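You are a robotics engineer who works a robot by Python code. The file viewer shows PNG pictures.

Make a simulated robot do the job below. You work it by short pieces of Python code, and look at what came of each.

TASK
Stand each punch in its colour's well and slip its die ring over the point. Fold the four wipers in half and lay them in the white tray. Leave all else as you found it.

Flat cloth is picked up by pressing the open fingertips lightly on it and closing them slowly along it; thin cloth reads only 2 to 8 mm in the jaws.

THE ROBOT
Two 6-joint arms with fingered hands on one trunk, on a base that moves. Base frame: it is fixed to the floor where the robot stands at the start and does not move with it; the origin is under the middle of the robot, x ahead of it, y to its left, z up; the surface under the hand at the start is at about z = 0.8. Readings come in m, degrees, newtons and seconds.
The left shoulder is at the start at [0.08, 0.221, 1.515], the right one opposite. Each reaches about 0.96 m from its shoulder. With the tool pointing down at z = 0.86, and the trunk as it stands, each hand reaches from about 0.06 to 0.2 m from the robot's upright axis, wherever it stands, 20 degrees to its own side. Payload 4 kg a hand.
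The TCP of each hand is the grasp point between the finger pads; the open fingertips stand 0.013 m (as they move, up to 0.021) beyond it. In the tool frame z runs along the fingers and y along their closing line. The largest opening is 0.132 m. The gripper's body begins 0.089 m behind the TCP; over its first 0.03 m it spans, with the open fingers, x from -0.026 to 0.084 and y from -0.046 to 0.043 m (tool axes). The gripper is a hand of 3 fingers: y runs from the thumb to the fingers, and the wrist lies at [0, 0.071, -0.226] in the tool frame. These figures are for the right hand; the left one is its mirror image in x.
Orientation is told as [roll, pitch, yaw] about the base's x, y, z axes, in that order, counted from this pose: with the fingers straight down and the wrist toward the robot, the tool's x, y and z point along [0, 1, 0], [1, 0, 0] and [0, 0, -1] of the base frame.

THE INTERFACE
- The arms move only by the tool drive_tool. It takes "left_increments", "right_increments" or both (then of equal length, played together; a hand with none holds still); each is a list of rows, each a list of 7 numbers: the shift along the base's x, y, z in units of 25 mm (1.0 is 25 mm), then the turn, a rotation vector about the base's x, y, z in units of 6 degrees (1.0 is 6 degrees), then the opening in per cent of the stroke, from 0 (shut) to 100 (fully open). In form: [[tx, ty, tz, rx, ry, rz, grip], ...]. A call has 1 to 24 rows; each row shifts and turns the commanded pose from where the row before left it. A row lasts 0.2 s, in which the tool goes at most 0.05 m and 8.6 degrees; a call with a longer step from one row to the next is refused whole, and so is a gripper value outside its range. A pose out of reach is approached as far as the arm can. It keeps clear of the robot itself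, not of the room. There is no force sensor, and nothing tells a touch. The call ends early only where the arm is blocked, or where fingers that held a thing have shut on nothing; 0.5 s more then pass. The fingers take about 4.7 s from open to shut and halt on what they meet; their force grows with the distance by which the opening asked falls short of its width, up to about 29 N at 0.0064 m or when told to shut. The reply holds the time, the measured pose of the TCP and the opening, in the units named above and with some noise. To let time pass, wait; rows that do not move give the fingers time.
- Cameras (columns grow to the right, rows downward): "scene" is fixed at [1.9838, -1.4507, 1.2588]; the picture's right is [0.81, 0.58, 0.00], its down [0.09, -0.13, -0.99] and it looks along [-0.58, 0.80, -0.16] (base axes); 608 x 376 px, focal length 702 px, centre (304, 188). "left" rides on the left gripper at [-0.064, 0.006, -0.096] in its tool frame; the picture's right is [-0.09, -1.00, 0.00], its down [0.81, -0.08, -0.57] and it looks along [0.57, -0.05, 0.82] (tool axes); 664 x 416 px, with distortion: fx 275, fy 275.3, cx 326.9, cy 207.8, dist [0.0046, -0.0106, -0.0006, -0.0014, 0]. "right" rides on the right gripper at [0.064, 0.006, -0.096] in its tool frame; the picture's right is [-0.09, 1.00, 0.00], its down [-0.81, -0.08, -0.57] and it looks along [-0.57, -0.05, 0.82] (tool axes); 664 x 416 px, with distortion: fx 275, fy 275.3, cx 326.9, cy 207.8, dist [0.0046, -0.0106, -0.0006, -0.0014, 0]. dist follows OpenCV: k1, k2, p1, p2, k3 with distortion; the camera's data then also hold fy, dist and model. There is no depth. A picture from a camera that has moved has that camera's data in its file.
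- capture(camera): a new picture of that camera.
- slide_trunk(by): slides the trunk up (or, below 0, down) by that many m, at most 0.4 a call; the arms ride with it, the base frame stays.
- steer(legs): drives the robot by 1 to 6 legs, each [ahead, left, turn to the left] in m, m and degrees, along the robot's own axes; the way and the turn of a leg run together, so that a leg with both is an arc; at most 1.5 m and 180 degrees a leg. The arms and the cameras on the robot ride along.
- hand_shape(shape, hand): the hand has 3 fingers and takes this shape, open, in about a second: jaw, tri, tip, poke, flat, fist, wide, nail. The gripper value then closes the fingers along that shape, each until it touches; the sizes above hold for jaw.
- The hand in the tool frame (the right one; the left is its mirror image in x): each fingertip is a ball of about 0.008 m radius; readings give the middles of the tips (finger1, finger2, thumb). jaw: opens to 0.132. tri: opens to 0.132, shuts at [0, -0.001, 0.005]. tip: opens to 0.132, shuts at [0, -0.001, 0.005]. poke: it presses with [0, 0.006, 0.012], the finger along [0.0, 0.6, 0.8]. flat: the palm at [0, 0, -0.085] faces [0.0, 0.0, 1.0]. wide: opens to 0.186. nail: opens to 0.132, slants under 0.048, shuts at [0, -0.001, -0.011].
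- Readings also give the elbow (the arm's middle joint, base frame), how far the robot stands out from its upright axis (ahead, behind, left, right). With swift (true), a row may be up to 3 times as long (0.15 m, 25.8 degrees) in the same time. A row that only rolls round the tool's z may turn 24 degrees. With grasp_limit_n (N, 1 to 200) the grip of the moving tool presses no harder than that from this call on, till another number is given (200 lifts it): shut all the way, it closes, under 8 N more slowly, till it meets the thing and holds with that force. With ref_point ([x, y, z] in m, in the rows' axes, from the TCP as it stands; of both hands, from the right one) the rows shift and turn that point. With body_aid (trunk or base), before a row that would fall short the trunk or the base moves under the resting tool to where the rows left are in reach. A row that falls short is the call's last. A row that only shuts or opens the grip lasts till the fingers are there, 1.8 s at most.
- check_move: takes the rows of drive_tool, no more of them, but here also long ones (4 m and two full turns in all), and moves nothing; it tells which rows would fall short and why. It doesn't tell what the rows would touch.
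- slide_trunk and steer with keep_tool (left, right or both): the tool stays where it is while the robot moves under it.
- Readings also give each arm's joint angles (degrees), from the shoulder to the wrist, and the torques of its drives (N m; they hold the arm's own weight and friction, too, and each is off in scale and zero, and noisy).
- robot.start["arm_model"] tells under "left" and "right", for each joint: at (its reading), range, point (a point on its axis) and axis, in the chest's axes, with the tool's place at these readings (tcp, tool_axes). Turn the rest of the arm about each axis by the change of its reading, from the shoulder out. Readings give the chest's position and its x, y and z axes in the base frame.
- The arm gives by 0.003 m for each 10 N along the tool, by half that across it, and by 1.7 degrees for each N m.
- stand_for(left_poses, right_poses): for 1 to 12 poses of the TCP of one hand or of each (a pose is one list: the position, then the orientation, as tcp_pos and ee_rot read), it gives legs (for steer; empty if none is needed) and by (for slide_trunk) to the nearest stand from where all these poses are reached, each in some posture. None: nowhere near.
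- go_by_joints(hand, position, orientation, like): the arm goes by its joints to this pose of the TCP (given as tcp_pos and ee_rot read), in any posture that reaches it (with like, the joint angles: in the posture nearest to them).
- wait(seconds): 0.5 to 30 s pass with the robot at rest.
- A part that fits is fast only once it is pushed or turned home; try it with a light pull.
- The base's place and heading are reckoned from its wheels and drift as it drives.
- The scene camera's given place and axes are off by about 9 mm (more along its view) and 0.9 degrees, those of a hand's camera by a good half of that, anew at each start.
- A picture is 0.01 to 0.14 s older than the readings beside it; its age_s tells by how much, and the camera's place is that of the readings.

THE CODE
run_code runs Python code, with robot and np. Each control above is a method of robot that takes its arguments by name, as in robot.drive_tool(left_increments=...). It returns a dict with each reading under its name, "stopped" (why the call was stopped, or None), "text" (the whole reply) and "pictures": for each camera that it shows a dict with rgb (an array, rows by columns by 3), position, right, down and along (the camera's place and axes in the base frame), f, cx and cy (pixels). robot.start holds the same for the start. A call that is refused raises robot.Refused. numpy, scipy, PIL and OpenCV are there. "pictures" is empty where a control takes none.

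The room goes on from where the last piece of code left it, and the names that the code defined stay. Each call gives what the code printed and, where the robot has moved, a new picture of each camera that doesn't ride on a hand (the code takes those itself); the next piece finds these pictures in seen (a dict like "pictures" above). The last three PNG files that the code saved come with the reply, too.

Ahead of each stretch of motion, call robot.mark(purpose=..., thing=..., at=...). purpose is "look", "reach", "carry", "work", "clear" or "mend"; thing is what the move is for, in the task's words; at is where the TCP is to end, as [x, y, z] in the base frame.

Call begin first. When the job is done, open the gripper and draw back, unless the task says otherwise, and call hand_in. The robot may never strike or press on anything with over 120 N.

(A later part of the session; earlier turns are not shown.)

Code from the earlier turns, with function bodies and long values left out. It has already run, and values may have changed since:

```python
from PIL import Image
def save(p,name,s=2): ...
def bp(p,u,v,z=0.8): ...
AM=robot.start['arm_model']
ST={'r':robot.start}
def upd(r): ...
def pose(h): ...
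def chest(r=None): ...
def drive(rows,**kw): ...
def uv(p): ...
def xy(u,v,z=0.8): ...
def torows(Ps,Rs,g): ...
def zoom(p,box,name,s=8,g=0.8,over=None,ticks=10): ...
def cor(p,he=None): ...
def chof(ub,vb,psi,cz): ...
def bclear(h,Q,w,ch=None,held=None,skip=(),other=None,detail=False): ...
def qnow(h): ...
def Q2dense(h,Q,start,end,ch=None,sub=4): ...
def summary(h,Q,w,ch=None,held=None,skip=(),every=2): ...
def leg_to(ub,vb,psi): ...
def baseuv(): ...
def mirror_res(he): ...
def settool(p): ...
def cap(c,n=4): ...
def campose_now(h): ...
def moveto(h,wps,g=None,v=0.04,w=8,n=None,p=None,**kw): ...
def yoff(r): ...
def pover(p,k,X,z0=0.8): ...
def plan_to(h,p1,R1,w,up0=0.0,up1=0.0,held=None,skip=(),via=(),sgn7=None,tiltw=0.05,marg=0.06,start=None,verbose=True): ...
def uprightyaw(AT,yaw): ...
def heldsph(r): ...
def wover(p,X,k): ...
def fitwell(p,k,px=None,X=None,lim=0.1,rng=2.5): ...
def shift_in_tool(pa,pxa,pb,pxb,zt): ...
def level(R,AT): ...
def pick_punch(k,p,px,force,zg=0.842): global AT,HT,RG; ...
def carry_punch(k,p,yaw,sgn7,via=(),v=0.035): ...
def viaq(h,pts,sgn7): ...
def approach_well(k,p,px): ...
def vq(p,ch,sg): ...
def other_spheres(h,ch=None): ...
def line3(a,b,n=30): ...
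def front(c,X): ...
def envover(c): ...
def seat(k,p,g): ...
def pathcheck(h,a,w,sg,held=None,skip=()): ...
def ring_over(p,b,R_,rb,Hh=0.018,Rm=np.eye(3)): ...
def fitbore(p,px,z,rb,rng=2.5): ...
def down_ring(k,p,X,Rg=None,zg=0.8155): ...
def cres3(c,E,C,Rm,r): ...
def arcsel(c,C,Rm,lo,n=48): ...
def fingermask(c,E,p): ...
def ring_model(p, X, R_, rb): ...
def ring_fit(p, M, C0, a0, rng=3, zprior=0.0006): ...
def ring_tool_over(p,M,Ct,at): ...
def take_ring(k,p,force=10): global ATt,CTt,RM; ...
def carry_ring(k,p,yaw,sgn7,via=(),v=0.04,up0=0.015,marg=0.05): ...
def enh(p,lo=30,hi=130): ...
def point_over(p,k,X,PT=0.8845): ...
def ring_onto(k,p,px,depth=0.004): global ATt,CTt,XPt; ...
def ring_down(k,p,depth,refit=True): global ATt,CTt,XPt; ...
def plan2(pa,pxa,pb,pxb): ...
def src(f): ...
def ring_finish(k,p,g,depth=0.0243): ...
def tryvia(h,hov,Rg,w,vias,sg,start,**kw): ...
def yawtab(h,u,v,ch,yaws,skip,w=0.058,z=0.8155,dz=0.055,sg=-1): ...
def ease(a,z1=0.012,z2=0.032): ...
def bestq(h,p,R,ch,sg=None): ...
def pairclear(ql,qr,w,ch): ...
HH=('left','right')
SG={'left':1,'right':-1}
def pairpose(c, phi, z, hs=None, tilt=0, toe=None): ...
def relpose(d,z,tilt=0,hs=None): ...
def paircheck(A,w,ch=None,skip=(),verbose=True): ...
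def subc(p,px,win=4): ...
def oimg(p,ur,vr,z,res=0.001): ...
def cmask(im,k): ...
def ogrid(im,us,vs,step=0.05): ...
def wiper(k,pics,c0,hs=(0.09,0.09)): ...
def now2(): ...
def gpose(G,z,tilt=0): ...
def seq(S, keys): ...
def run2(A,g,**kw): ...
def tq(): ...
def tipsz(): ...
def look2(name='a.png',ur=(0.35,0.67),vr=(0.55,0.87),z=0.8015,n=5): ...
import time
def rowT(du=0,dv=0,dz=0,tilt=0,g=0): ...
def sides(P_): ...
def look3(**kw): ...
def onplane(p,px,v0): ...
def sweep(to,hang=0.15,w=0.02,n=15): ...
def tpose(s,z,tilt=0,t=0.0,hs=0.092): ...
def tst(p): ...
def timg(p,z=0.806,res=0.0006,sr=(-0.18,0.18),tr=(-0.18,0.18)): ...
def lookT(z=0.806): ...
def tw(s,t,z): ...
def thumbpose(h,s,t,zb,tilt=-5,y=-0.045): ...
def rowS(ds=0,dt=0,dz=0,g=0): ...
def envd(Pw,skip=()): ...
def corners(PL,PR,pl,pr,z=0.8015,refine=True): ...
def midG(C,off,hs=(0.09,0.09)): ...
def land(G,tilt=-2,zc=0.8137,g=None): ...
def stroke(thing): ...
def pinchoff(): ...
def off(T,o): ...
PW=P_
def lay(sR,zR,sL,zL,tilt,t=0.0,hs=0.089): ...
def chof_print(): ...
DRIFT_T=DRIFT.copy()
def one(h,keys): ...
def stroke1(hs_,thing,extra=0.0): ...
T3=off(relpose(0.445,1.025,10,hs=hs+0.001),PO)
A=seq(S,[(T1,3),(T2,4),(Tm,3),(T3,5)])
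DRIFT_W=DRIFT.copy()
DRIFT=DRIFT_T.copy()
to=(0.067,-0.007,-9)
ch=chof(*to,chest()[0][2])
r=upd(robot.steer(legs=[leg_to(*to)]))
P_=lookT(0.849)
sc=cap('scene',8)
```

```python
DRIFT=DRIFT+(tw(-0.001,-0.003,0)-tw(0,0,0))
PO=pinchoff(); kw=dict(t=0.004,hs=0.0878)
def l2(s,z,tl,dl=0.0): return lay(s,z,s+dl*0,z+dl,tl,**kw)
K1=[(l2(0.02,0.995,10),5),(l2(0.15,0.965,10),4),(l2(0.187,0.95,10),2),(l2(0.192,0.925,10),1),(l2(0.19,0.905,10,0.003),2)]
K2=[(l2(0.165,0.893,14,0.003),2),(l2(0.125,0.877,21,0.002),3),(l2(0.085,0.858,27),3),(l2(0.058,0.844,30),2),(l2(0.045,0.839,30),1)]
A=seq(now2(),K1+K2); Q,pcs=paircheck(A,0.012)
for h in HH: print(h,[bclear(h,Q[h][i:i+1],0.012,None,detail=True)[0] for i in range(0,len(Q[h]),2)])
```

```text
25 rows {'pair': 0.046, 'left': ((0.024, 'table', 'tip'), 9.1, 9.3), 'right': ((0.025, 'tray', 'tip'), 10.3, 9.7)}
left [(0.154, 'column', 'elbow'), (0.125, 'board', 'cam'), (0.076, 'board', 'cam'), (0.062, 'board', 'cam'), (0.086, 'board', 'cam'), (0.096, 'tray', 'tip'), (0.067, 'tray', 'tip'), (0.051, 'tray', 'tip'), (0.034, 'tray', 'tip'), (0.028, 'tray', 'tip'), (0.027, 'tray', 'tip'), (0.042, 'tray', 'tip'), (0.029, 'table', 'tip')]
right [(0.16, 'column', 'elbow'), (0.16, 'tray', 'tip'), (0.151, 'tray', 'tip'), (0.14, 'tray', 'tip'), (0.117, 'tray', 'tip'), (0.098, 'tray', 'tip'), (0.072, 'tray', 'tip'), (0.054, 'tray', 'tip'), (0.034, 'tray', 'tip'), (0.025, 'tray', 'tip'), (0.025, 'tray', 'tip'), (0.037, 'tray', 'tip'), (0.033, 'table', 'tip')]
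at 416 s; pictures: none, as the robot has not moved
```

```python
robot.mark(purpose='carry',thing='teal wiper',at=K2[-1][0]['right'][0].tolist())
A=seq(now2(),K1); run2(A,0); sc=cap('scene',8); zoom(sc,(220,150,360,255),'e.png',7)
A=seq(now2(),K2); run2(A,0); tipsz(); P_=lookT(0.812); Image.open('c.png').save('d.png')
```

```text
left tcp z 0.8434 w 0.006 tips [[-0.0126, 0.0168, 0.0037], [0.0122, 0.0137, 0.0039], [0.0, 0.0003, 0.0017]] z [0.8311 0.834  0.8418] tq [-0.26, 11.86, -0.51, 9.45, -0.34, 0.55, 0.05]
right tcp z 0.8478 w 0.011 tips [[0.0121, 0.0244, 0.0033], [-0.0124, 0.0261, 0.0039], [-0.0001, 0.0094, -0.0024]] z [0.8322 0.8323 0.8453] tq [-1.05, 12.82, -0.31, 8.42, -0.42, 0.53, 0.19]
[array([0.0515, 0.0924, 0.8433]), array([ 0.0598, -0.0863,  0.8482])]
at 422 s; pictures: scene, a.png, b.png, d.png
```

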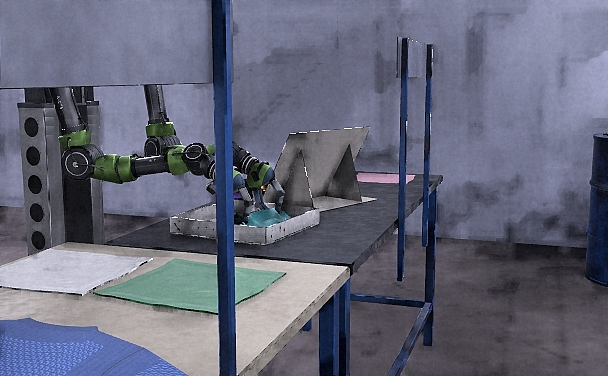

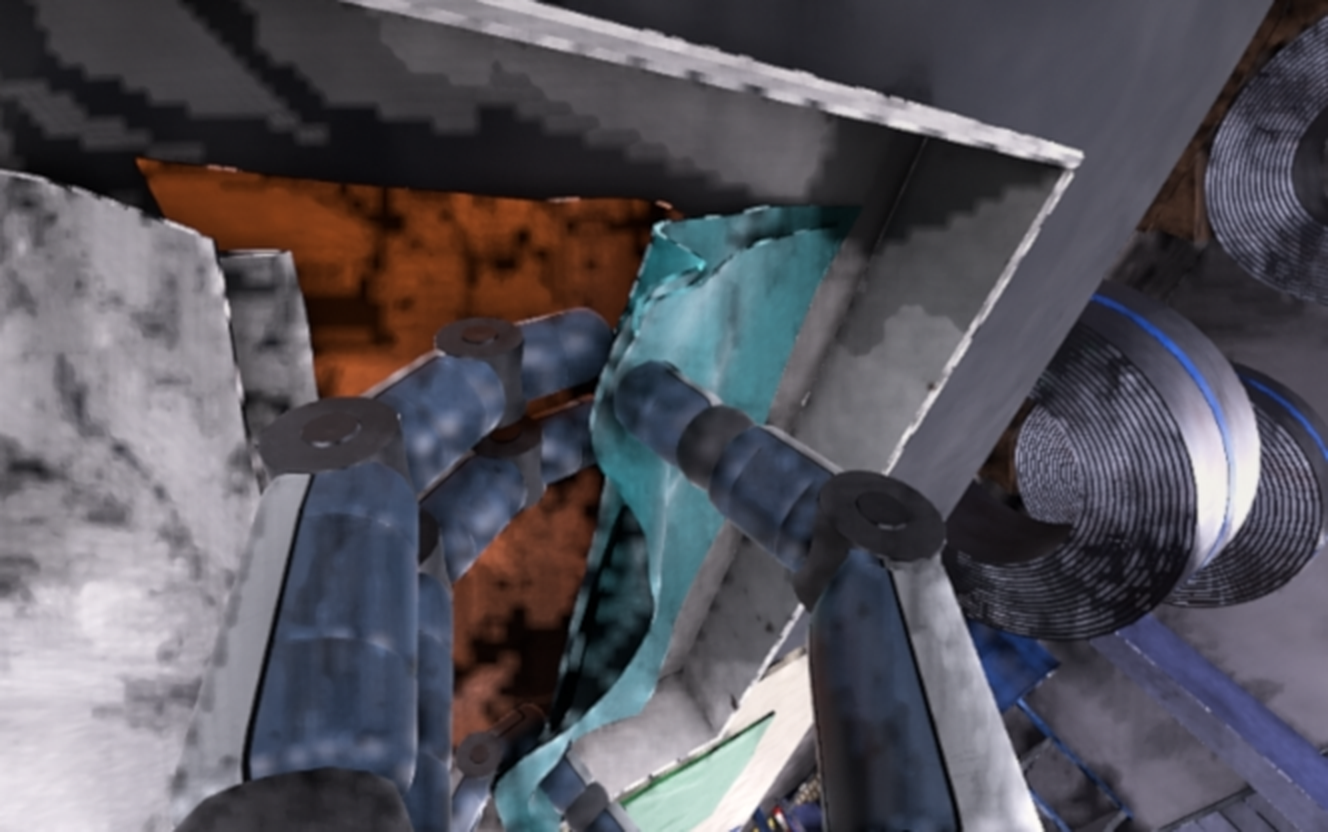

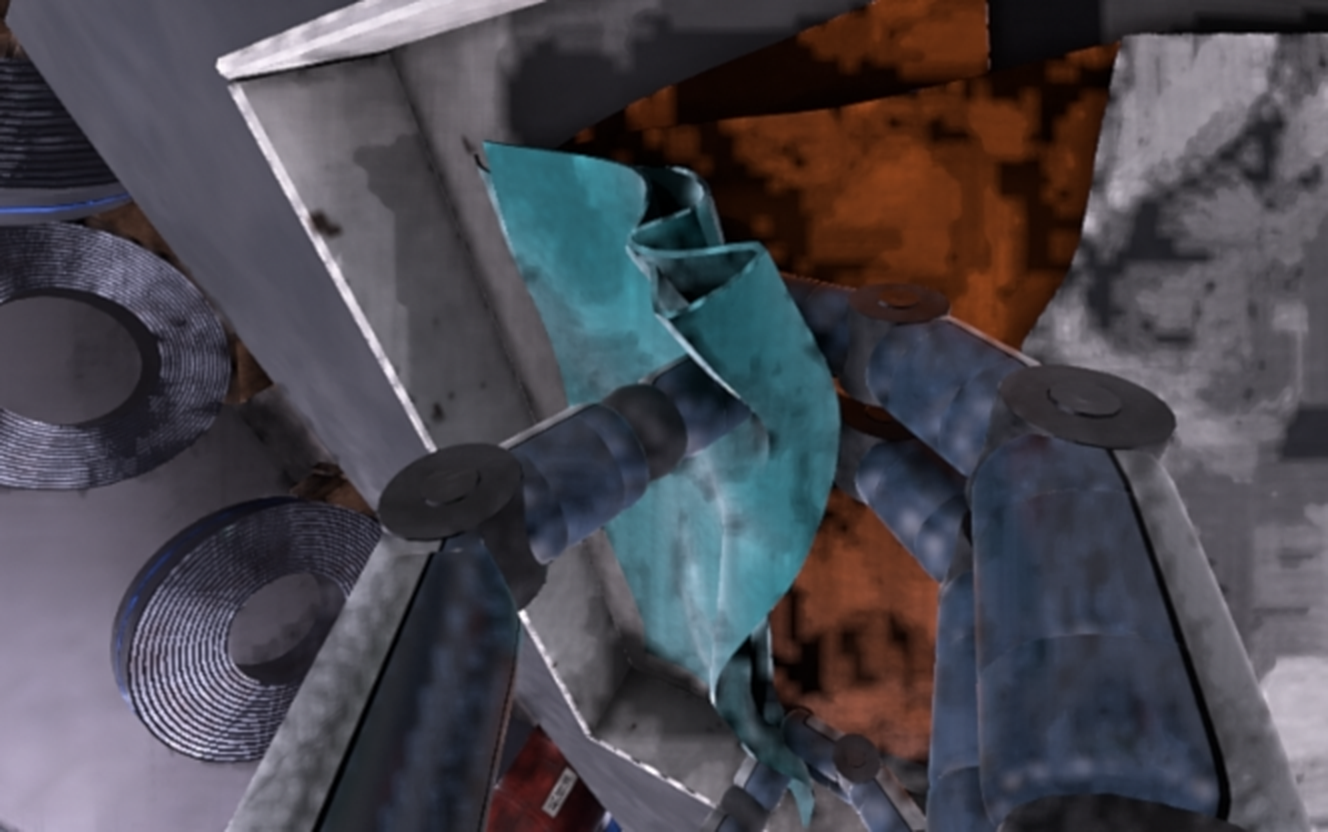

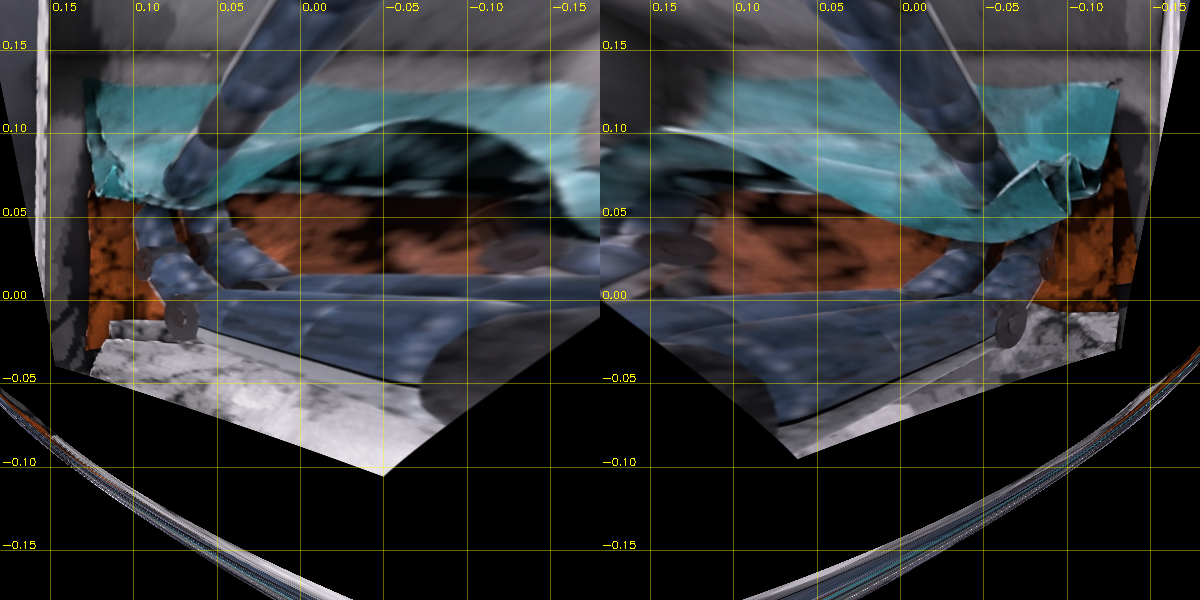

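```python
def TP(s,zb,tl,y=-0.0235,hs=0.087,t=0.003): return {h:thumbpose(h,s,t+SG[h]*hs,zb,tl,y) for h in HH}
K=[(l2(0.039,0.837,29),1),(TP(0.052,0.830,0),5),(TP(0.002,0.826,-3),5),(TP(-0.015,0.85,-3),2)]
A=seq(now2(),K); paircheck(A,0.03)
for h in HH: print(h,[tst(p_).round(3).tolist() for p_ in A[h][0]])
robot.mark(purpose='clear',thing='teal wiper',at=A['right'][0][-1].tolist())
g=[0]+[22]*12
Tt=relpose(0.52,0.94,-1,hs=0.088); A2=seq({h:(A[h][0][-1],A[h][1][-1]) for h in HH},[(Tt,4)]); paircheck(A2,0.04)
drive({h:torows(*A[h],g)+torows(*A2[h],[26,32,40,48]) for h in HH}); tipsz(); P_=lookT(0.812); Image.open('c.png').save('d.png')
```

```text
13 rows {'pair': 0.036, 'left': ((0.017, 'table', 'tip'), 14.9, 7.2), 'right': ((0.022, 'table', 'tip'), 18.3, 7.4)}
left [[0.052, 0.092, 0.843], [0.046, 0.093, 0.841], [0.042, 0.092, 0.841], [0.039, 0.091, 0.842], [0.036, 0.089, 0.842], [0.032, 0.088, 0.843], [0.029, 0.087, 0.843], [0.019, 0.087, 0.842], [0.009, 0.087, 0.842], [-0.001, 0.087, 0.841], [-0.011, 0.087, 0.841], [-0.021, 0.087, 0.84], [-0.03, 0.087, 0.852], [-0.038, 0.087, 0.864]]
right [[0.06, -0.086, 0.848], [0.054, -0.086, 0.845], [0.049, -0.085, 0.845], [0.044, -0.084, 0.844], [0.039, -0.083, 0.844], [0.034, -0.082, 0.843], [0.029, -0.081, 0.843], [0.019, -0.081, 0.842], [0.009, -0.081, 0.842], [-0.001, -0.081, 0.841], [-0.011, -0.081, 0.841], [-0.021, -0.081, 0.84], [-0.03, -0.081, 0.852], [-0.038, -0.081, 0.864]]
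4 rows {'pair': 0.036, 'left': ((0.05, 'table', 'tip'), 14.1, 4.2), 'right': ((0.05, 'table', 'tip'), 14.3, 4.6)}
left tcp z 0.9397 w 0.0628 tips [[-0.0117, 0.0389, 0.005], [0.0124, 0.0382, 0.0052], [-0.0002, -0.0408, 0.0042]] z [0.9355 0.9351 0.9348] tq [-0.43, 13.22, -0.26, 7.71, -0.21, 0.27, 0.05]
right tcp z 0.9389 w 0.0628 tips [[0.0112, 0.0387, 0.0053], [-0.012, 0.0395, 0.0048], [0.0003, -0.0408, 0.0038]] z [0.9342 0.9346 0.9345] tq [-0.39, 12.87, -0.55, 7.54, -0.2, 0.42, 0.18]
[array([-0.0778,  0.0792,  0.9394]), array([-0.0778, -0.0972,  0.9392])]
at 426 s; pictures: scene, a.png, b.png, d.png
```

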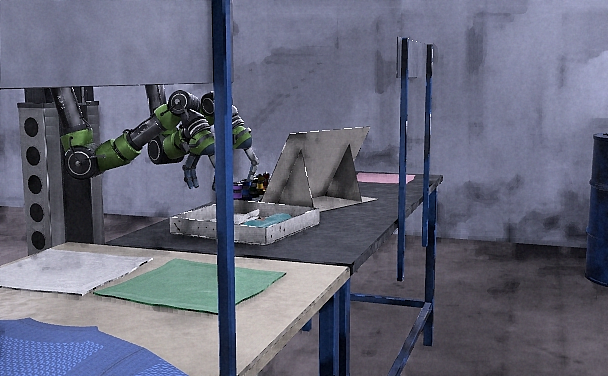

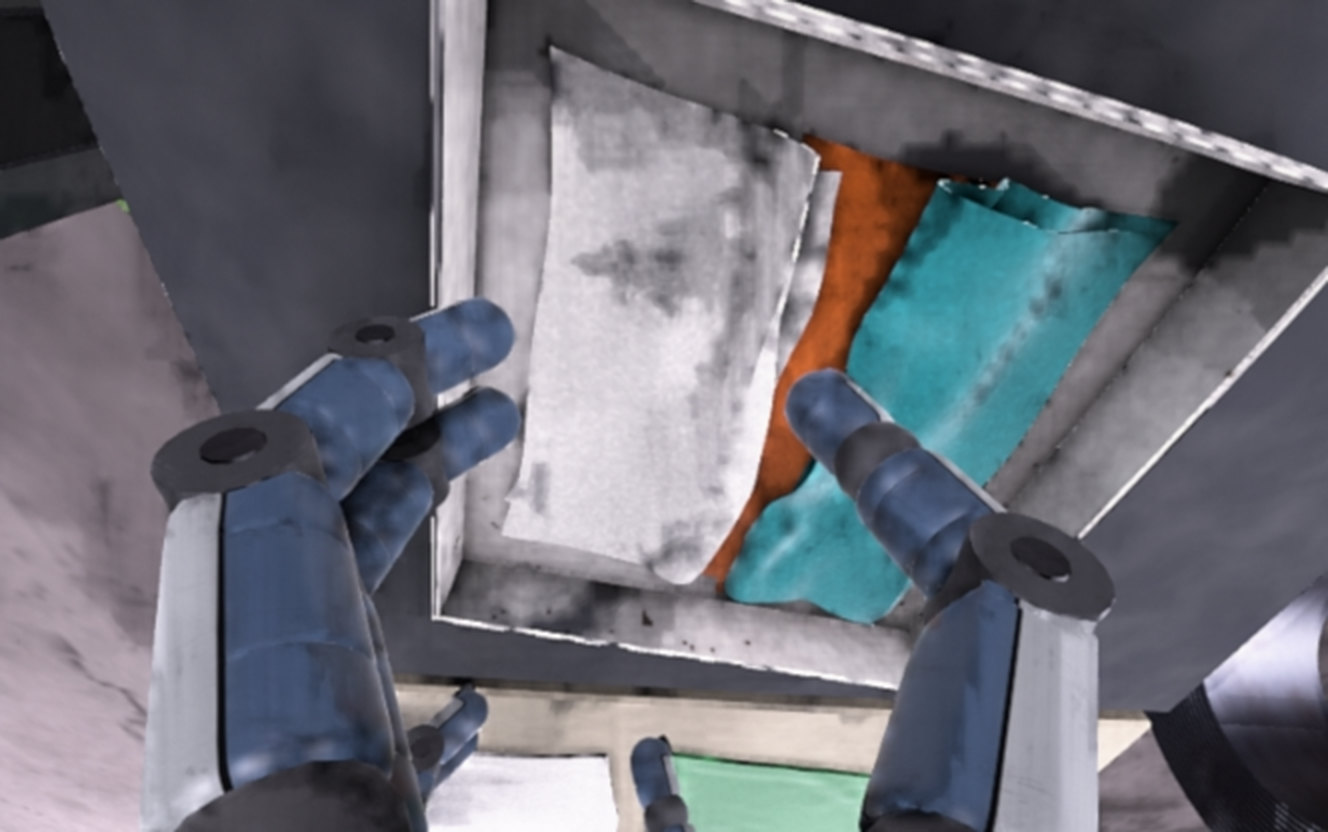

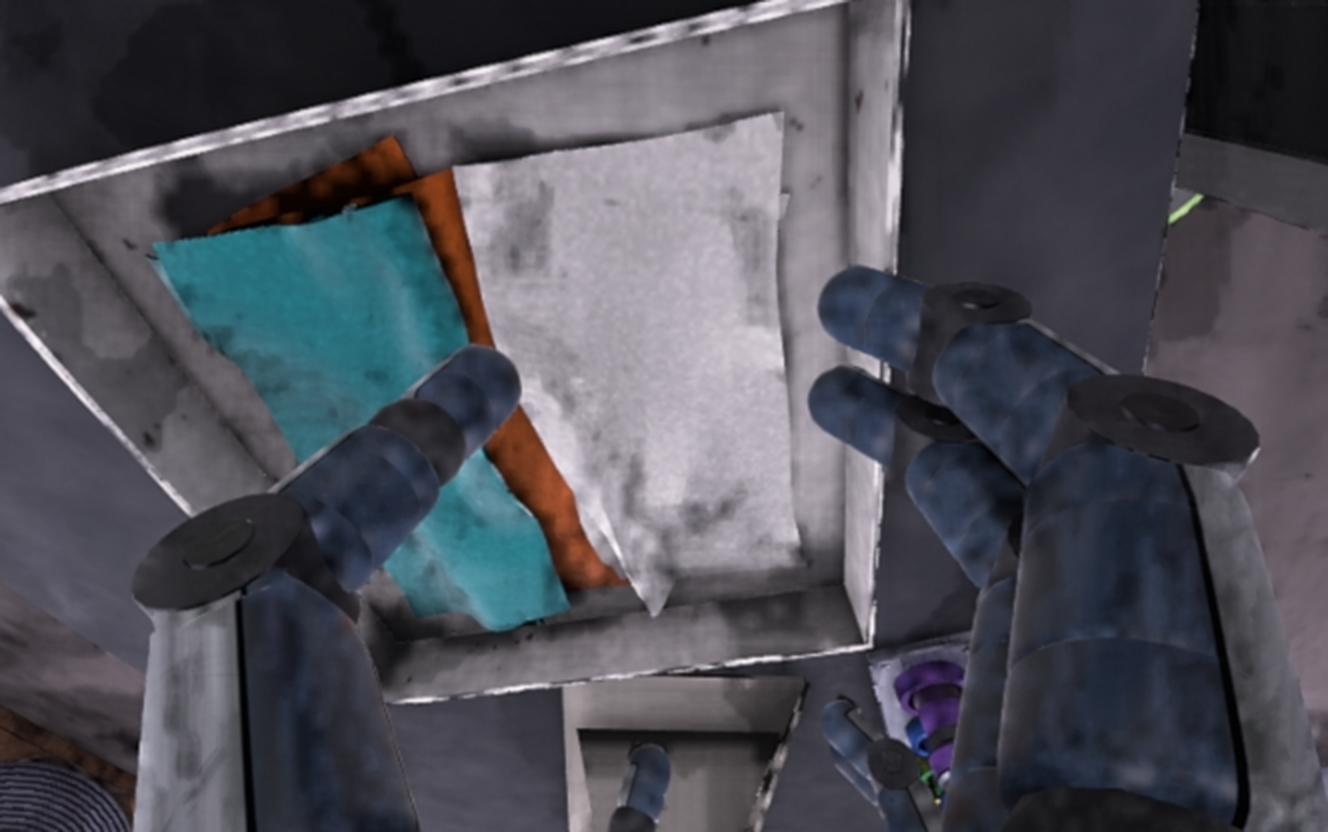

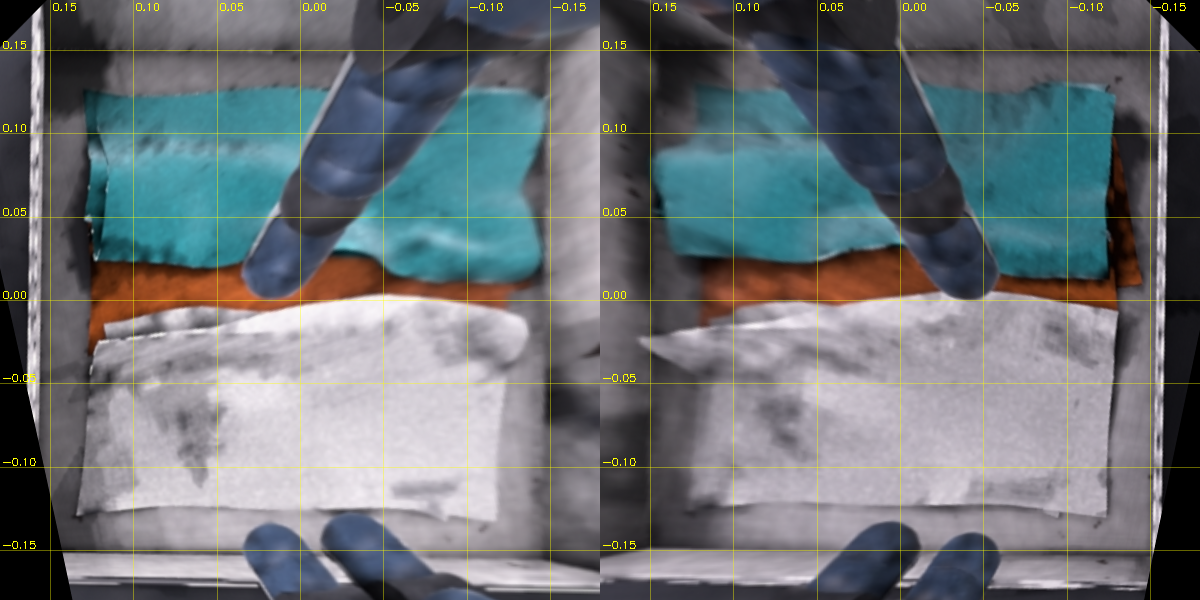

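```python
PT4=P_; DRIFT_T=DRIFT.copy()
DRIFT=np.array([-0.0057,-0.0086,0])
Cp=corners(PW[0],PW[1],{'NL':(403.5,64),'FL':(554,92.5)},{'NR':(225.5,61.5),'FR':(84.5,99.5)})
print('teal NL',uv(bp(cor(PW[1]),209.5,25.5,0.8015)-DRIFT),'FL',uv(bp(cor(PW[1]),55.5,56.5,0.8015)-DRIFT))
for px in ((115,10),(128,110),(146,200)): print('edge L',uv(bp(cor(PW[0]),*px,0.8)-DRIFT))
for px in ((519,5),(507,120),(495,200)): print('edge R',uv(bp(cor(PW[1]),*px,0.8)-DRIFT))
DRIFT=DRIFT_T.copy()
Gp=midG(Cp,0,(0.09,0.09)); print(Gp)
cz=chest()[0][2]
for dz in (0,-0.05,-0.08,-0.10):
  for ub in (0.035,0.05):
    ch=chof(ub,1.03,-1.0,cz+dz); T_=gpose(Gp,0.813,-0.4)
    try:
        Q,_=paircheck({h:([T_[h][0]],[T_[h][1]]) for h in HH},0.09,ch,skip=['table'],verbose=False); print(dz,ub,Q['left'].round(0),Q['right'].round(0))
    except AssertionError as e: print(dz,ub,'no')
print(AM['left']['range'])
```

```text
{'NL': [0.6774, 1.1599], 'FL': [0.9376, 1.1657], 'NR': [0.6889, 0.9006], 'FR': [0.9505, 0.9059]} sides [np.float64(0.2603), np.float64(0.2616), np.float64(0.2595), np.float64(0.2601)]
teal NL [0.6906 0.8625 0.8015] FL [0.9499 0.8452 0.8015]
edge L [0.3634 1.1523 0.8   ]
edge L [0.3576 1.0539 0.8   ]
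edge L [0.357  0.9253 0.8   ]
edge R [0.3641 0.9121 0.8   ]
edge R [0.3598 1.0248 0.8   ]
edge R [0.3592 1.1395 0.8   ]
{'left': array([0.8093, 1.1229]), 'right': array([0.8178, 0.9431])}
0 0.035 no
0 0.05 [[ -12.   45.    0.   36.  -20.  -45. -148.]] [[ -14.   54.    0.   19.  -19.  -36. -151.]]
-0.05 0.035 [[ -11.   47.    0.   42.  -18.  -52. -151.]] [[ -13.   52.    0.   30.  -15.  -45. -156.]]
-0.05 0.05 [[ -12.   43.    0.   49.  -17.  -55. -152.]] [[ -14.   47.    0.   41.  -14.  -50. -158.]]
-0.08 0.035 [[ -11.   46.    0.   48.  -17.  -57. -153.]] [[ -13.   50.    0.   39.  -14.  -52. -159.]]
-0.08 0.05 [[ -12.   42.    0.   54.  -16.  -60. -154.]] [[ -14.   46.    0.   47.  -13.  -56. -159.]]
-0.1 0.035 [[ -11.   46.    0.   51.  -16.  -61. -155.]] [[ -13.   50.    0.   44.  -13.  -56. -160.]]
-0.1 0.05 [[ -12.   43.    0.   57.  -16.  -63. -155.]] [[ -14.   46.    0.   51.  -13.  -59. -160.]]
[[-107.0, 107.0], [-66.0, 124.0], [0.0, 0.0], [2.0, 147.0], [-164.0, 164.0], [-115.0, 115.0], [-172.0, 172.0]]
at 426 s; pictures: none, as the robot has not moved
```

```python
GO=66
T=relpose(0.455,0.965,-0.4,hs=0.09); A=seq(now2(),[(T,3)]); paircheck(A,0.087)
robot.mark(purpose='reach',thing='pink wiper',at=(xy(0.82,0.925,0.814)+DRIFT_W).tolist())
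run2(A,[56,62,GO]); DRIFT=DRIFT_W.copy(); to=(0.035,0.98,2.5); sw=sweep(to,0,0.087); print(sw)
```

```text
3 rows {'pair': 0.043, 'left': ((0.083, 'tray', 'tip'), 13.8, 4.6), 'right': ((0.083, 'tray', 'tip'), 14.5, 4.5)}
[(0.112, 'tray', 'tip'), (0.103, 'board', 'knuck'), (0.058, 'board', 'tip'), (0.07, 'p_purple', 'tip'), (0.069, 'p_blue', 'tip'), (0.07, 'p_green', 'tip'), (0.069, 'p_blue', 'tip'), (0.07, 'p_green', 'tip'), (0.071, 'p_red', 'tip'), (0.075, 'p_red', 'tip'), (0.119, 'p_red', 'tip'), (0.151, 'column', 'elbow'), (0.151, 'column', 'elbow'), (0.151, 'column', 'elbow'), (0.151, 'column', 'elbow')]
at 427 s; pictures: scene
```

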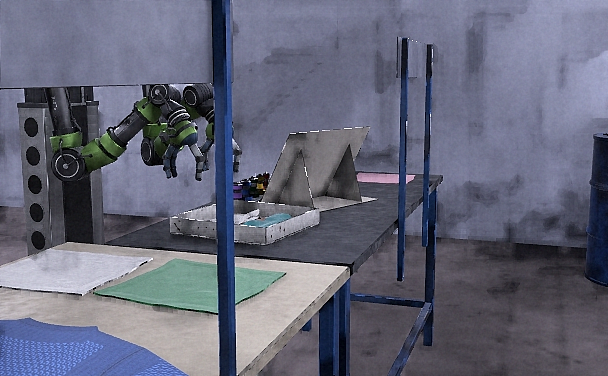

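```python
r=upd(robot.steer(legs=[leg_to(*to)])); print(r['stopped'],baseuv())
P_=look2(ur=(0.65,0.99),vr=(0.85,1.19))
```

```text
None (array([0.0264, 0.9819]), 2.5)
at 433 s; pictures: scene, c.png, a.png, b.png
```

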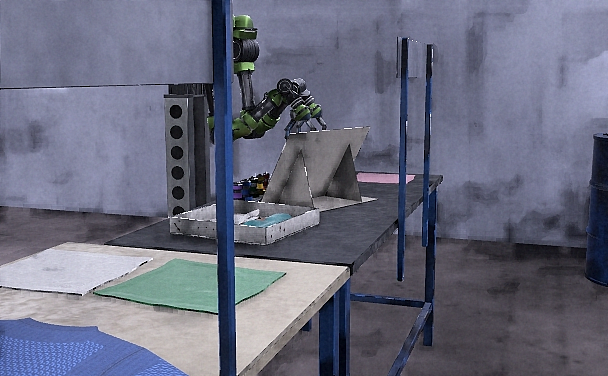

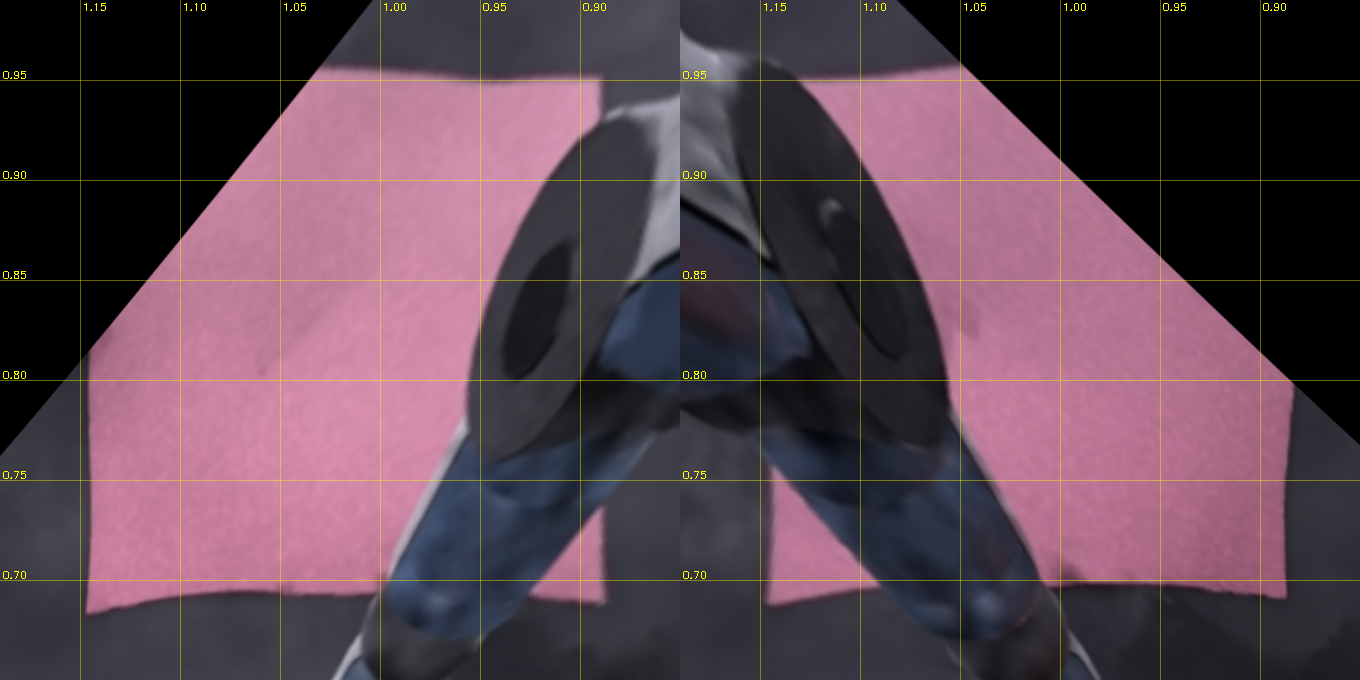

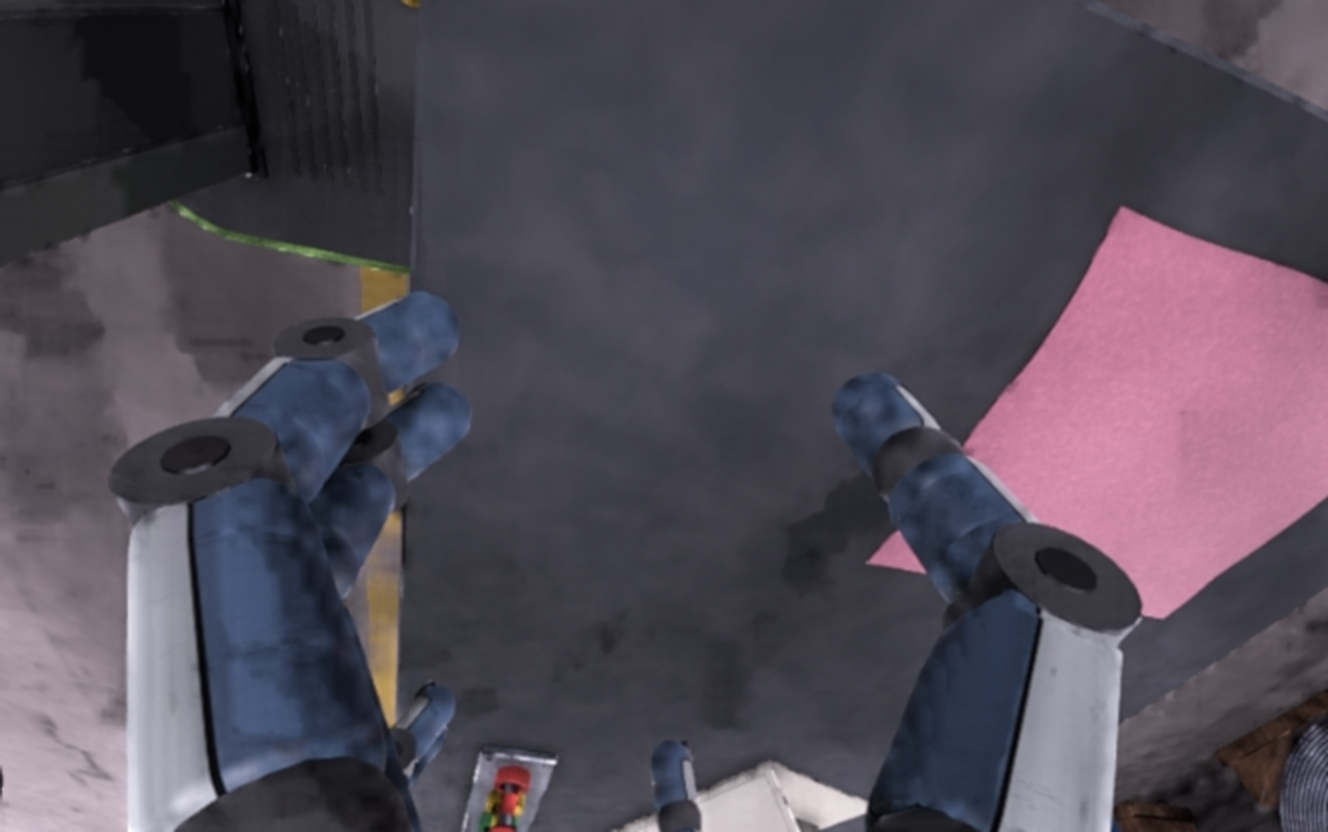

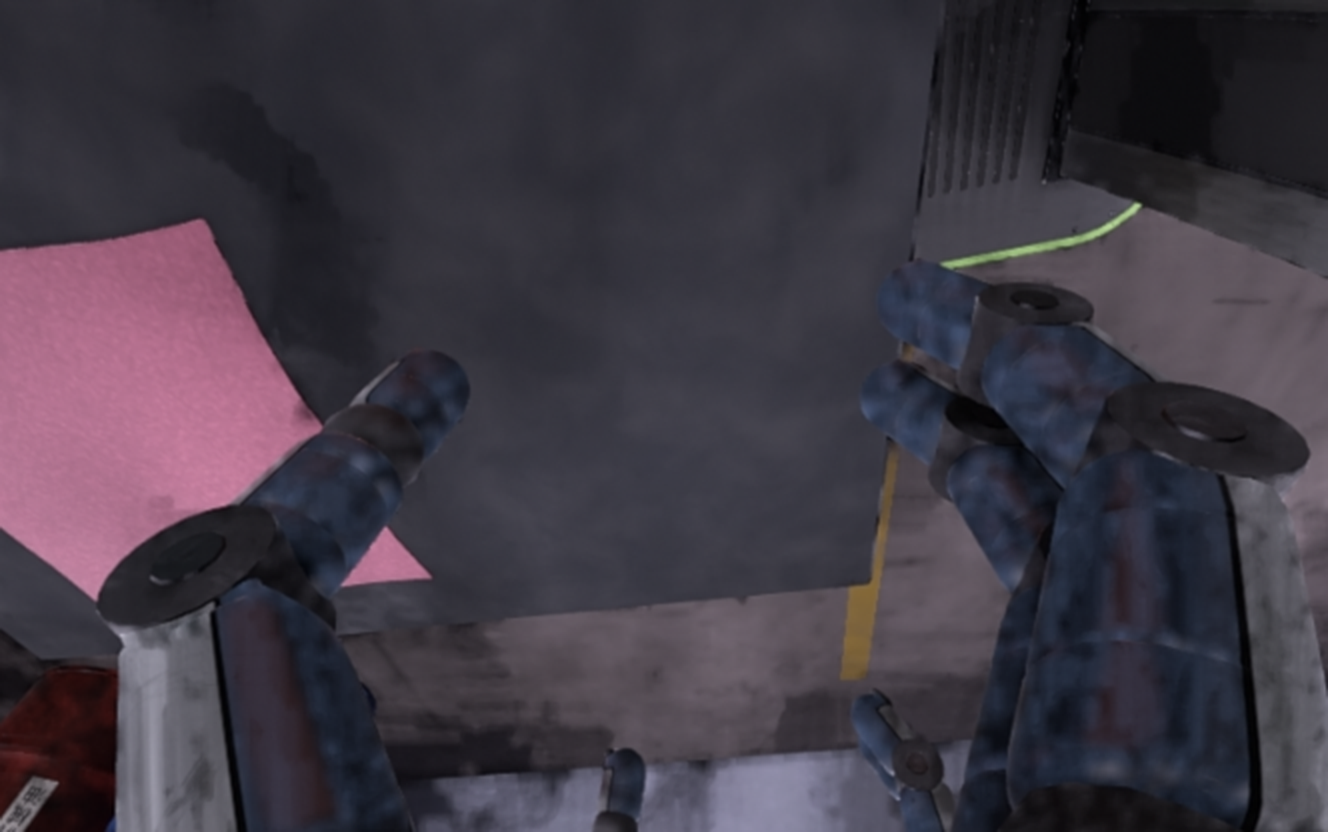

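```python
G={'left':np.array([0.819,1.107]),'right':np.array([0.8225,0.926])}
(u0,v0),p0=baseuv()
for dz in (-0.06,-0.08,-0.10,-0.12):
    ch=chof(u0,v0,p0,cz+dz); T_=gpose(G,0.813,-0.4)
    try:
        Q,_=paircheck({h:([T_[h][0]],[T_[h][1]]) for h in HH},0.09,ch,skip=['table']); print(dz,Q['left'].round(0),Q['right'].round(0))
        T_=gpose(G,0.885,-0.4); Q,_=paircheck({h:([T_[h][0]],[T_[h][1]]) for h in HH},0.09,ch); print('   ',Q['left'].round(0),Q['right'].round(0))
        Q={h:np.array([ST['r'][h+'_joint angles']],float) for h in HH}; print('   now',[bclear(h,Q[h],0.09,ch,detail=True) for h in HH])
    except AssertionError as e: print(dz,'no')
```

```text
0 rows {'pair': 0.048, 'left': ((0.416, 'column', 'elbow'), 17.6, 0), 'right': ((0.271, 'posts', 'cam'), 21.1, 0)}
-0.06 [[ -12.   56.    0.   24.  -16.  -43. -154.]] [[ -12.   55.    0.   28.  -18.  -46. -151.]]
0 rows {'pair': 0.048, 'left': ((0.072, 'table', 'tip'), 12.4, 0), 'right': ((0.072, 'table', 'tip'), 15.8, 0)}
    [[ -12.   53.    0.   44.  -13.  -59. -160.]] [[ -12.   52.    0.   46.  -15.  -60. -156.]]
   now [[(0.095, 'table', 'tip')], [(0.094, 'table', 'tip')]]
0 rows {'pair': 0.048, 'left': ((0.409, 'column', 'elbow'), 15.4, 0), 'right': ((0.271, 'posts', 'cam'), 19.1, 0)}
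-0.08 [[ -12.   54.    0.   32.  -15.  -49. -157.]] [[ -12.   53.    0.   35.  -17.  -51. -153.]]
0 rows {'pair': 0.048, 'left': ((0.072, 'table', 'tip'), 11.6, 0), 'right': ((0.072, 'table', 'tip'), 14.9, 0)}
    [[ -12.   53.    0.   47.  -13.  -62. -160.]] [[ -12.   52.    0.   48.  -15.  -63. -157.]]
   now [[(0.075, 'table', 'tip')], [(0.074, 'table', 'tip')]]
0 rows {'pair': 0.048, 'left': ((0.406, 'column', 'elbow'), 14.0, 0), 'right': ((0.271, 'posts', 'cam'), 17.6, 0)}
-0.1 [[ -12.   53.    0.   38.  -14.  -53. -158.]] [[ -12.   52.    0.   40.  -16.  -55. -154.]]
0 rows {'pair': 0.048, 'left': ((0.072, 'table', 'tip'), 10.9, 0), 'right': ((0.072, 'table', 'tip'), 14.1, 0)}
    [[ -12.   53.    0.   49.  -12.  -65. -161.]] [[ -12.   53.    0.   51.  -14.  -66. -158.]]
   now [[(0.055, 'table', 'tip')], [(0.054, 'table', 'tip')]]
0 rows {'pair': 0.048, 'left': ((0.405, 'column', 'elbow'), 13.0, 0), 'right': ((0.271, 'posts', 'cam'), 16.4, 0)}
-0.12 [[ -12.   53.    0.   42.  -13.  -57. -159.]] [[ -12.   52.    0.   44.  -15.  -58. -156.]]
0 rows {'pair': 0.048, 'left': ((0.072, 'table', 'tip'), 10.3, 0), 'right': ((0.072, 'table', 'tip'), 13.4, 0)}
    [[ -12.   54.    0.   51.  -12.  -67. -162.]] [[ -12.   53.    0.   53.  -14.  -69. -159.]]
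   now [[(0.035, 'table', 'tip')], [(0.034, 'table', 'tip')]]
at 433 s; pictures: none, as the robot has not moved
```

```python
r=upd(robot.slide_trunk(by=-0.09)); print(r['stopped'],chest()[0])
A=seq(now2(),[(gpose(G,0.872,-0.4),9)]); Q,_=paircheck(A,0.087)
run2(A,GO); tipsz(); P_=look2(ur=(0.65,0.99),vr=(0.85,1.19))
```

```text
None [-0.2677  0.938   1.2744]
9 rows {'pair': 0.048, 'left': ((0.059, 'table', 'tip'), 10.4, 16.2), 'right': ((0.059, 'table', 'tip'), 12.4, 15.6)}
left tcp z 0.8714 w 0.0867 tips [[-0.0123, 0.0506, 0.0058], [0.0122, 0.0507, 0.005], [0.0, -0.0511, 0.0042]] z [0.8661 0.867  0.8667] tq [0.15, 26.24, -0.7, 8.69, -0.28, 0.52, 0.14]
right tcp z 0.8722 w 0.0858 tips [[0.0122, 0.0507, 0.0053], [-0.0115, 0.051, 0.0067], [-0.0004, -0.0512, 0.0047]] z [0.8674 0.8659 0.8671] tq [-0.99, 25.23, -0.87, 8.17, -0.38, 0.55, 0.28]
at 437 s; pictures: scene, c.png, a.png, b.png
```

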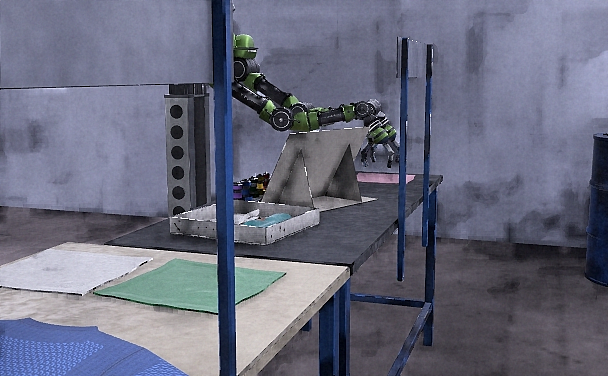

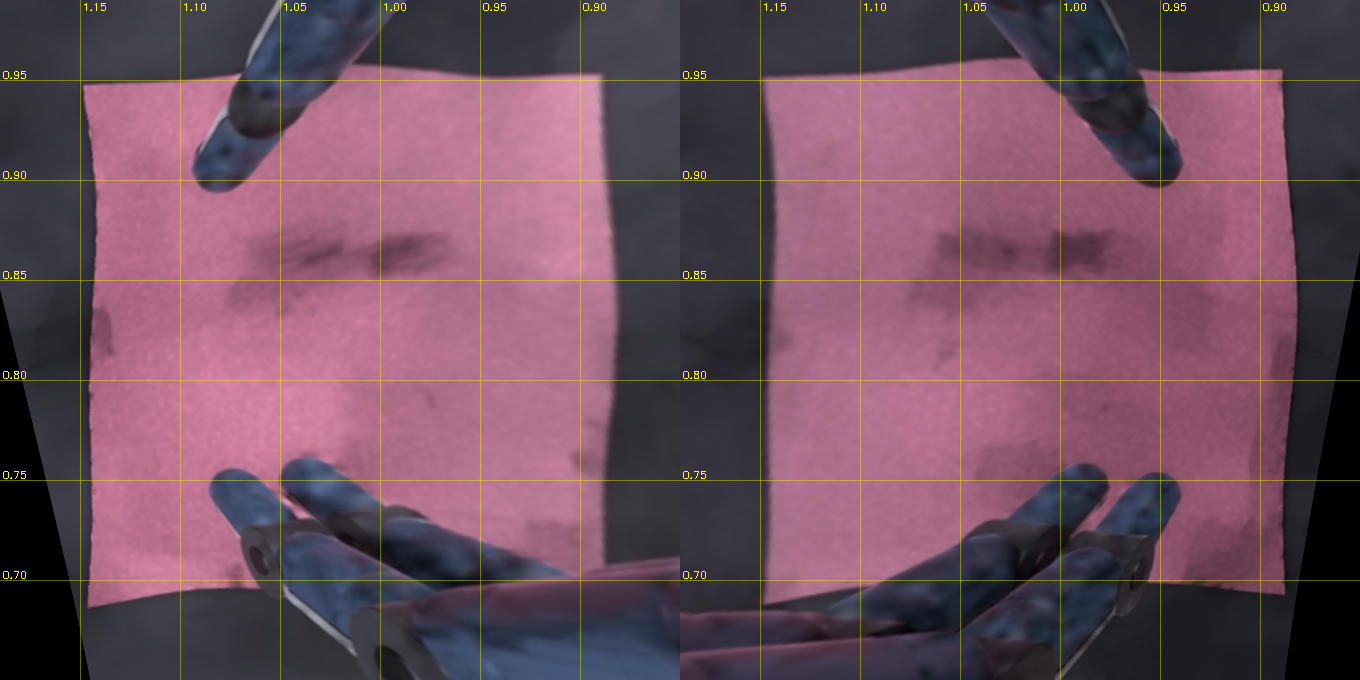

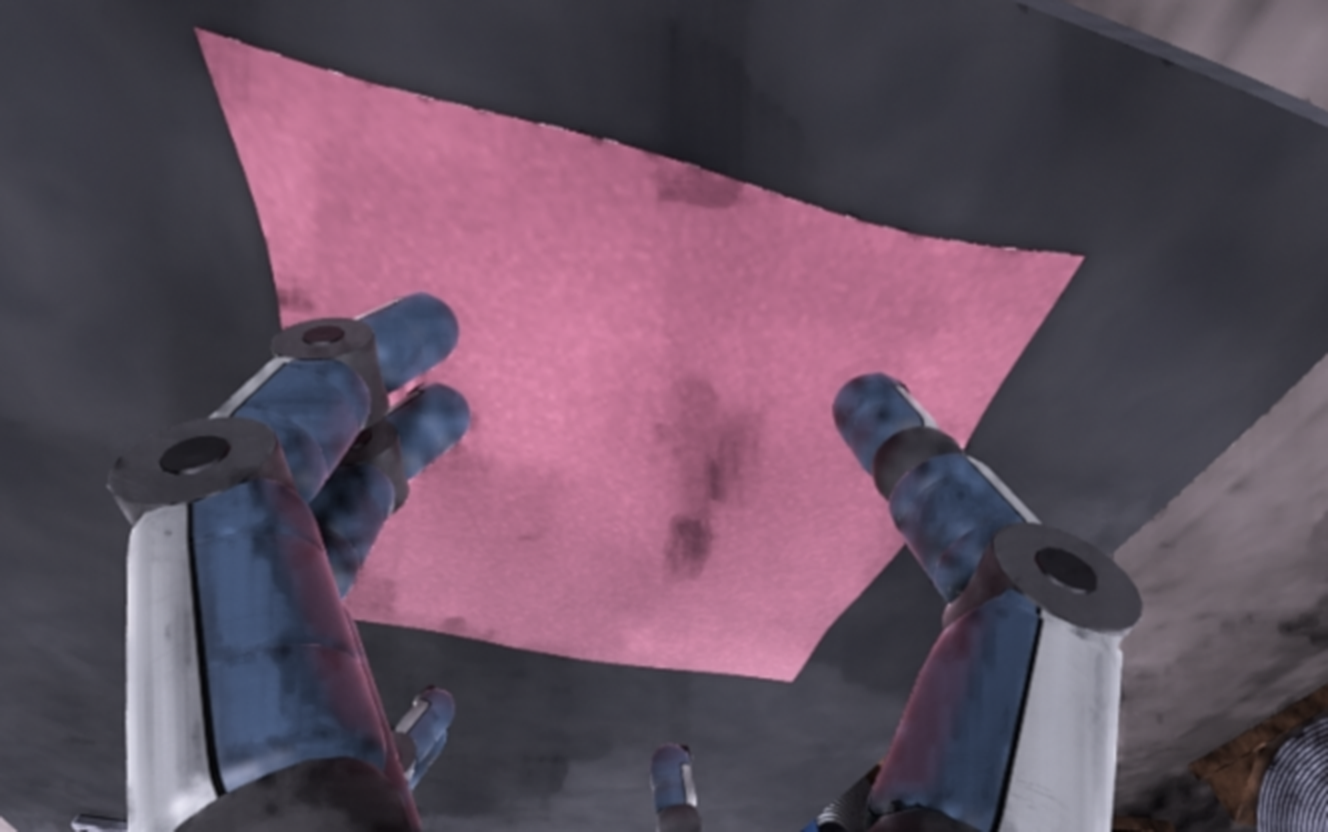

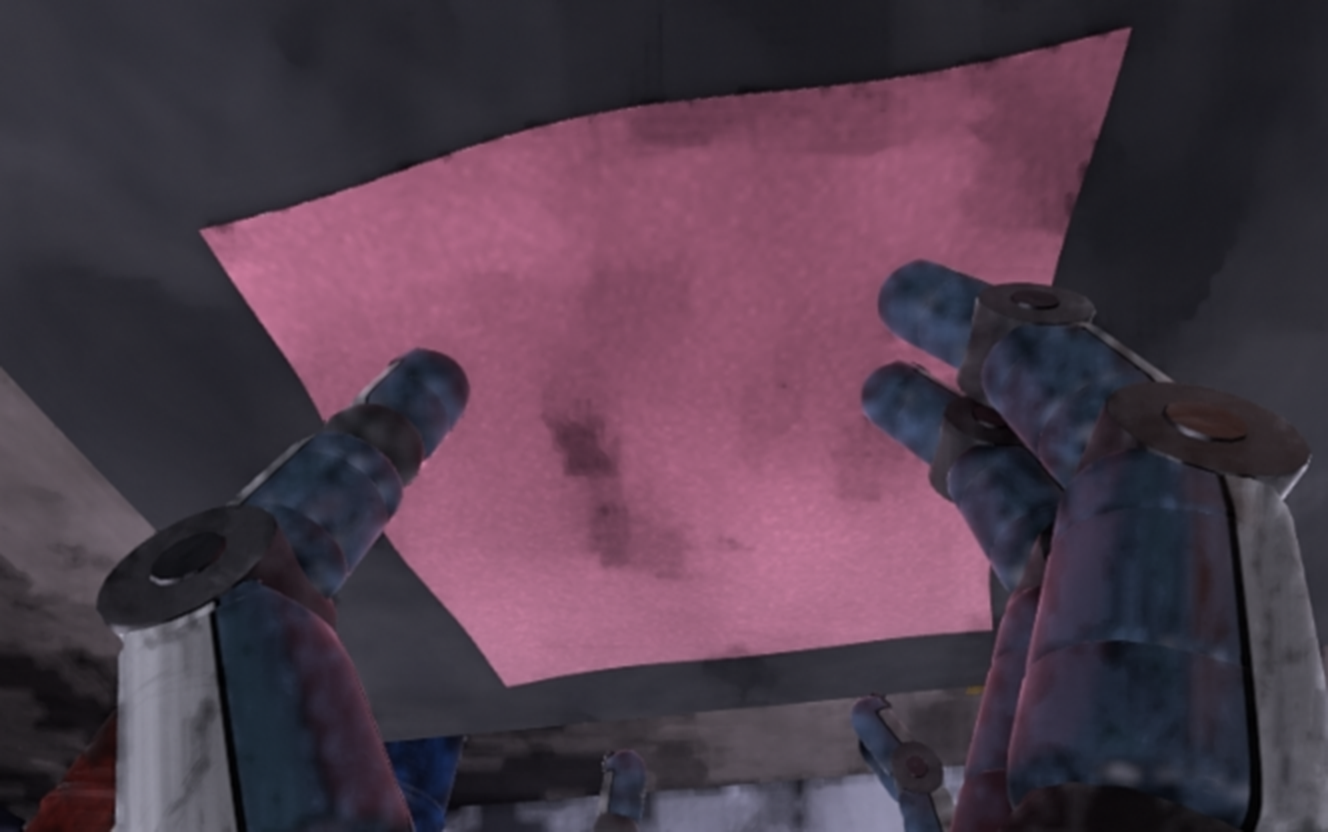

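```python
G={'left':np.array([0.821,1.107]),'right':np.array([0.8255,0.921])}
A=seq(now2(),[(gpose(G,0.835,-0.4),2),(gpose(G,0.821,-0.4),1),(gpose(G,0.8160,-0.4),1),(gpose(G,0.8128,-0.4),1)]); paircheck(A,0.087,skip=['table'])
run2(A,GO); tipsz(); print([now2()[h][1][:,2].round(4) for h in HH])
```

```text
5 rows {'pair': 0.049, 'left': ((0.406, 'column', 'elbow'), 11.6, 4.0), 'right': ((0.265, 'posts', 'cam'), 15.1, 3.8)}
left tcp z 0.8144 w 0.0867 tips [[-0.0123, 0.0506, 0.0058], [0.0122, 0.0507, 0.005], [0.0, -0.0511, 0.0042]] z [0.8088 0.8095 0.81  ] tq [-0.38, 23.64, -0.66, 7.17, -0.2, 0.13, 0.09]
right tcp z 0.8141 w 0.0858 tips [[0.012, 0.0519, 0.0055], [-0.0122, 0.0514, 0.0048], [-0.0004, -0.0512, 0.0047]] z [0.8091 0.8097 0.809 ] tq [-0.29, 22.49, -0.67, 6.1, -0.1, 0.24, 0.28]
[array([-0.0045,  0.0033, -1.    ]), array([-0.0092, -0.0017, -1.    ])]
at 438 s; pictures: scene
```

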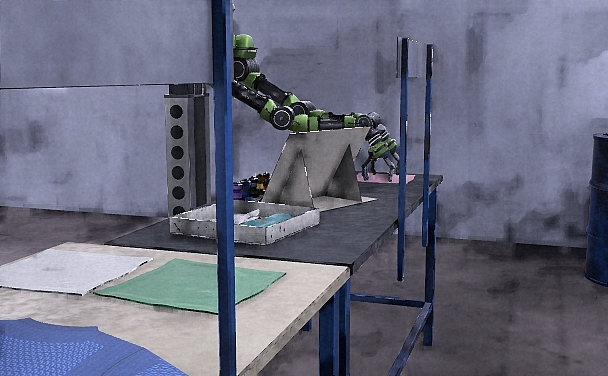

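```python
robot.mark(purpose='work',thing='pink wiper',at=pose('right')[0].tolist())
rows=[rowT(dz=-0.0001,g=0)]*4+[rowT(g=0)]*2
r=drive({'left':[rowT(dz=-0.0003,tilt=-0.35,g=0)]+list(rows),'right':[rowT(dz=-0.0002,tilt=-0.1,g=0)]+list(rows)},grasp_limit_n=20); time.sleep(0.5); tipsz(); P_=look2(ur=(0.65,0.99),vr=(0.85,1.19))
```

```text
left tcp z 0.8147 w 0.0552 tips [[-0.0122, 0.0354, 0.0052], [0.0118, 0.0412, 0.0047], [0.0003, -0.0341, 0.0034]] z [0.8097 0.8102 0.8111] tq [0.45, 22.58, -0.68, 6.19, -0.22, 0.12, -0.05]
right tcp z 0.8148 w 0.0607 tips [[0.0124, 0.0376, 0.0048], [-0.0125, 0.042, 0.0056], [0.0007, -0.0378, 0.003]] z [0.8102 0.8093 0.8117] tq [-1.48, 19.43, -0.41, 5.62, -0.04, -0.1, 0.21]
at 442 s; pictures: scene, c.png, a.png, b.png
```

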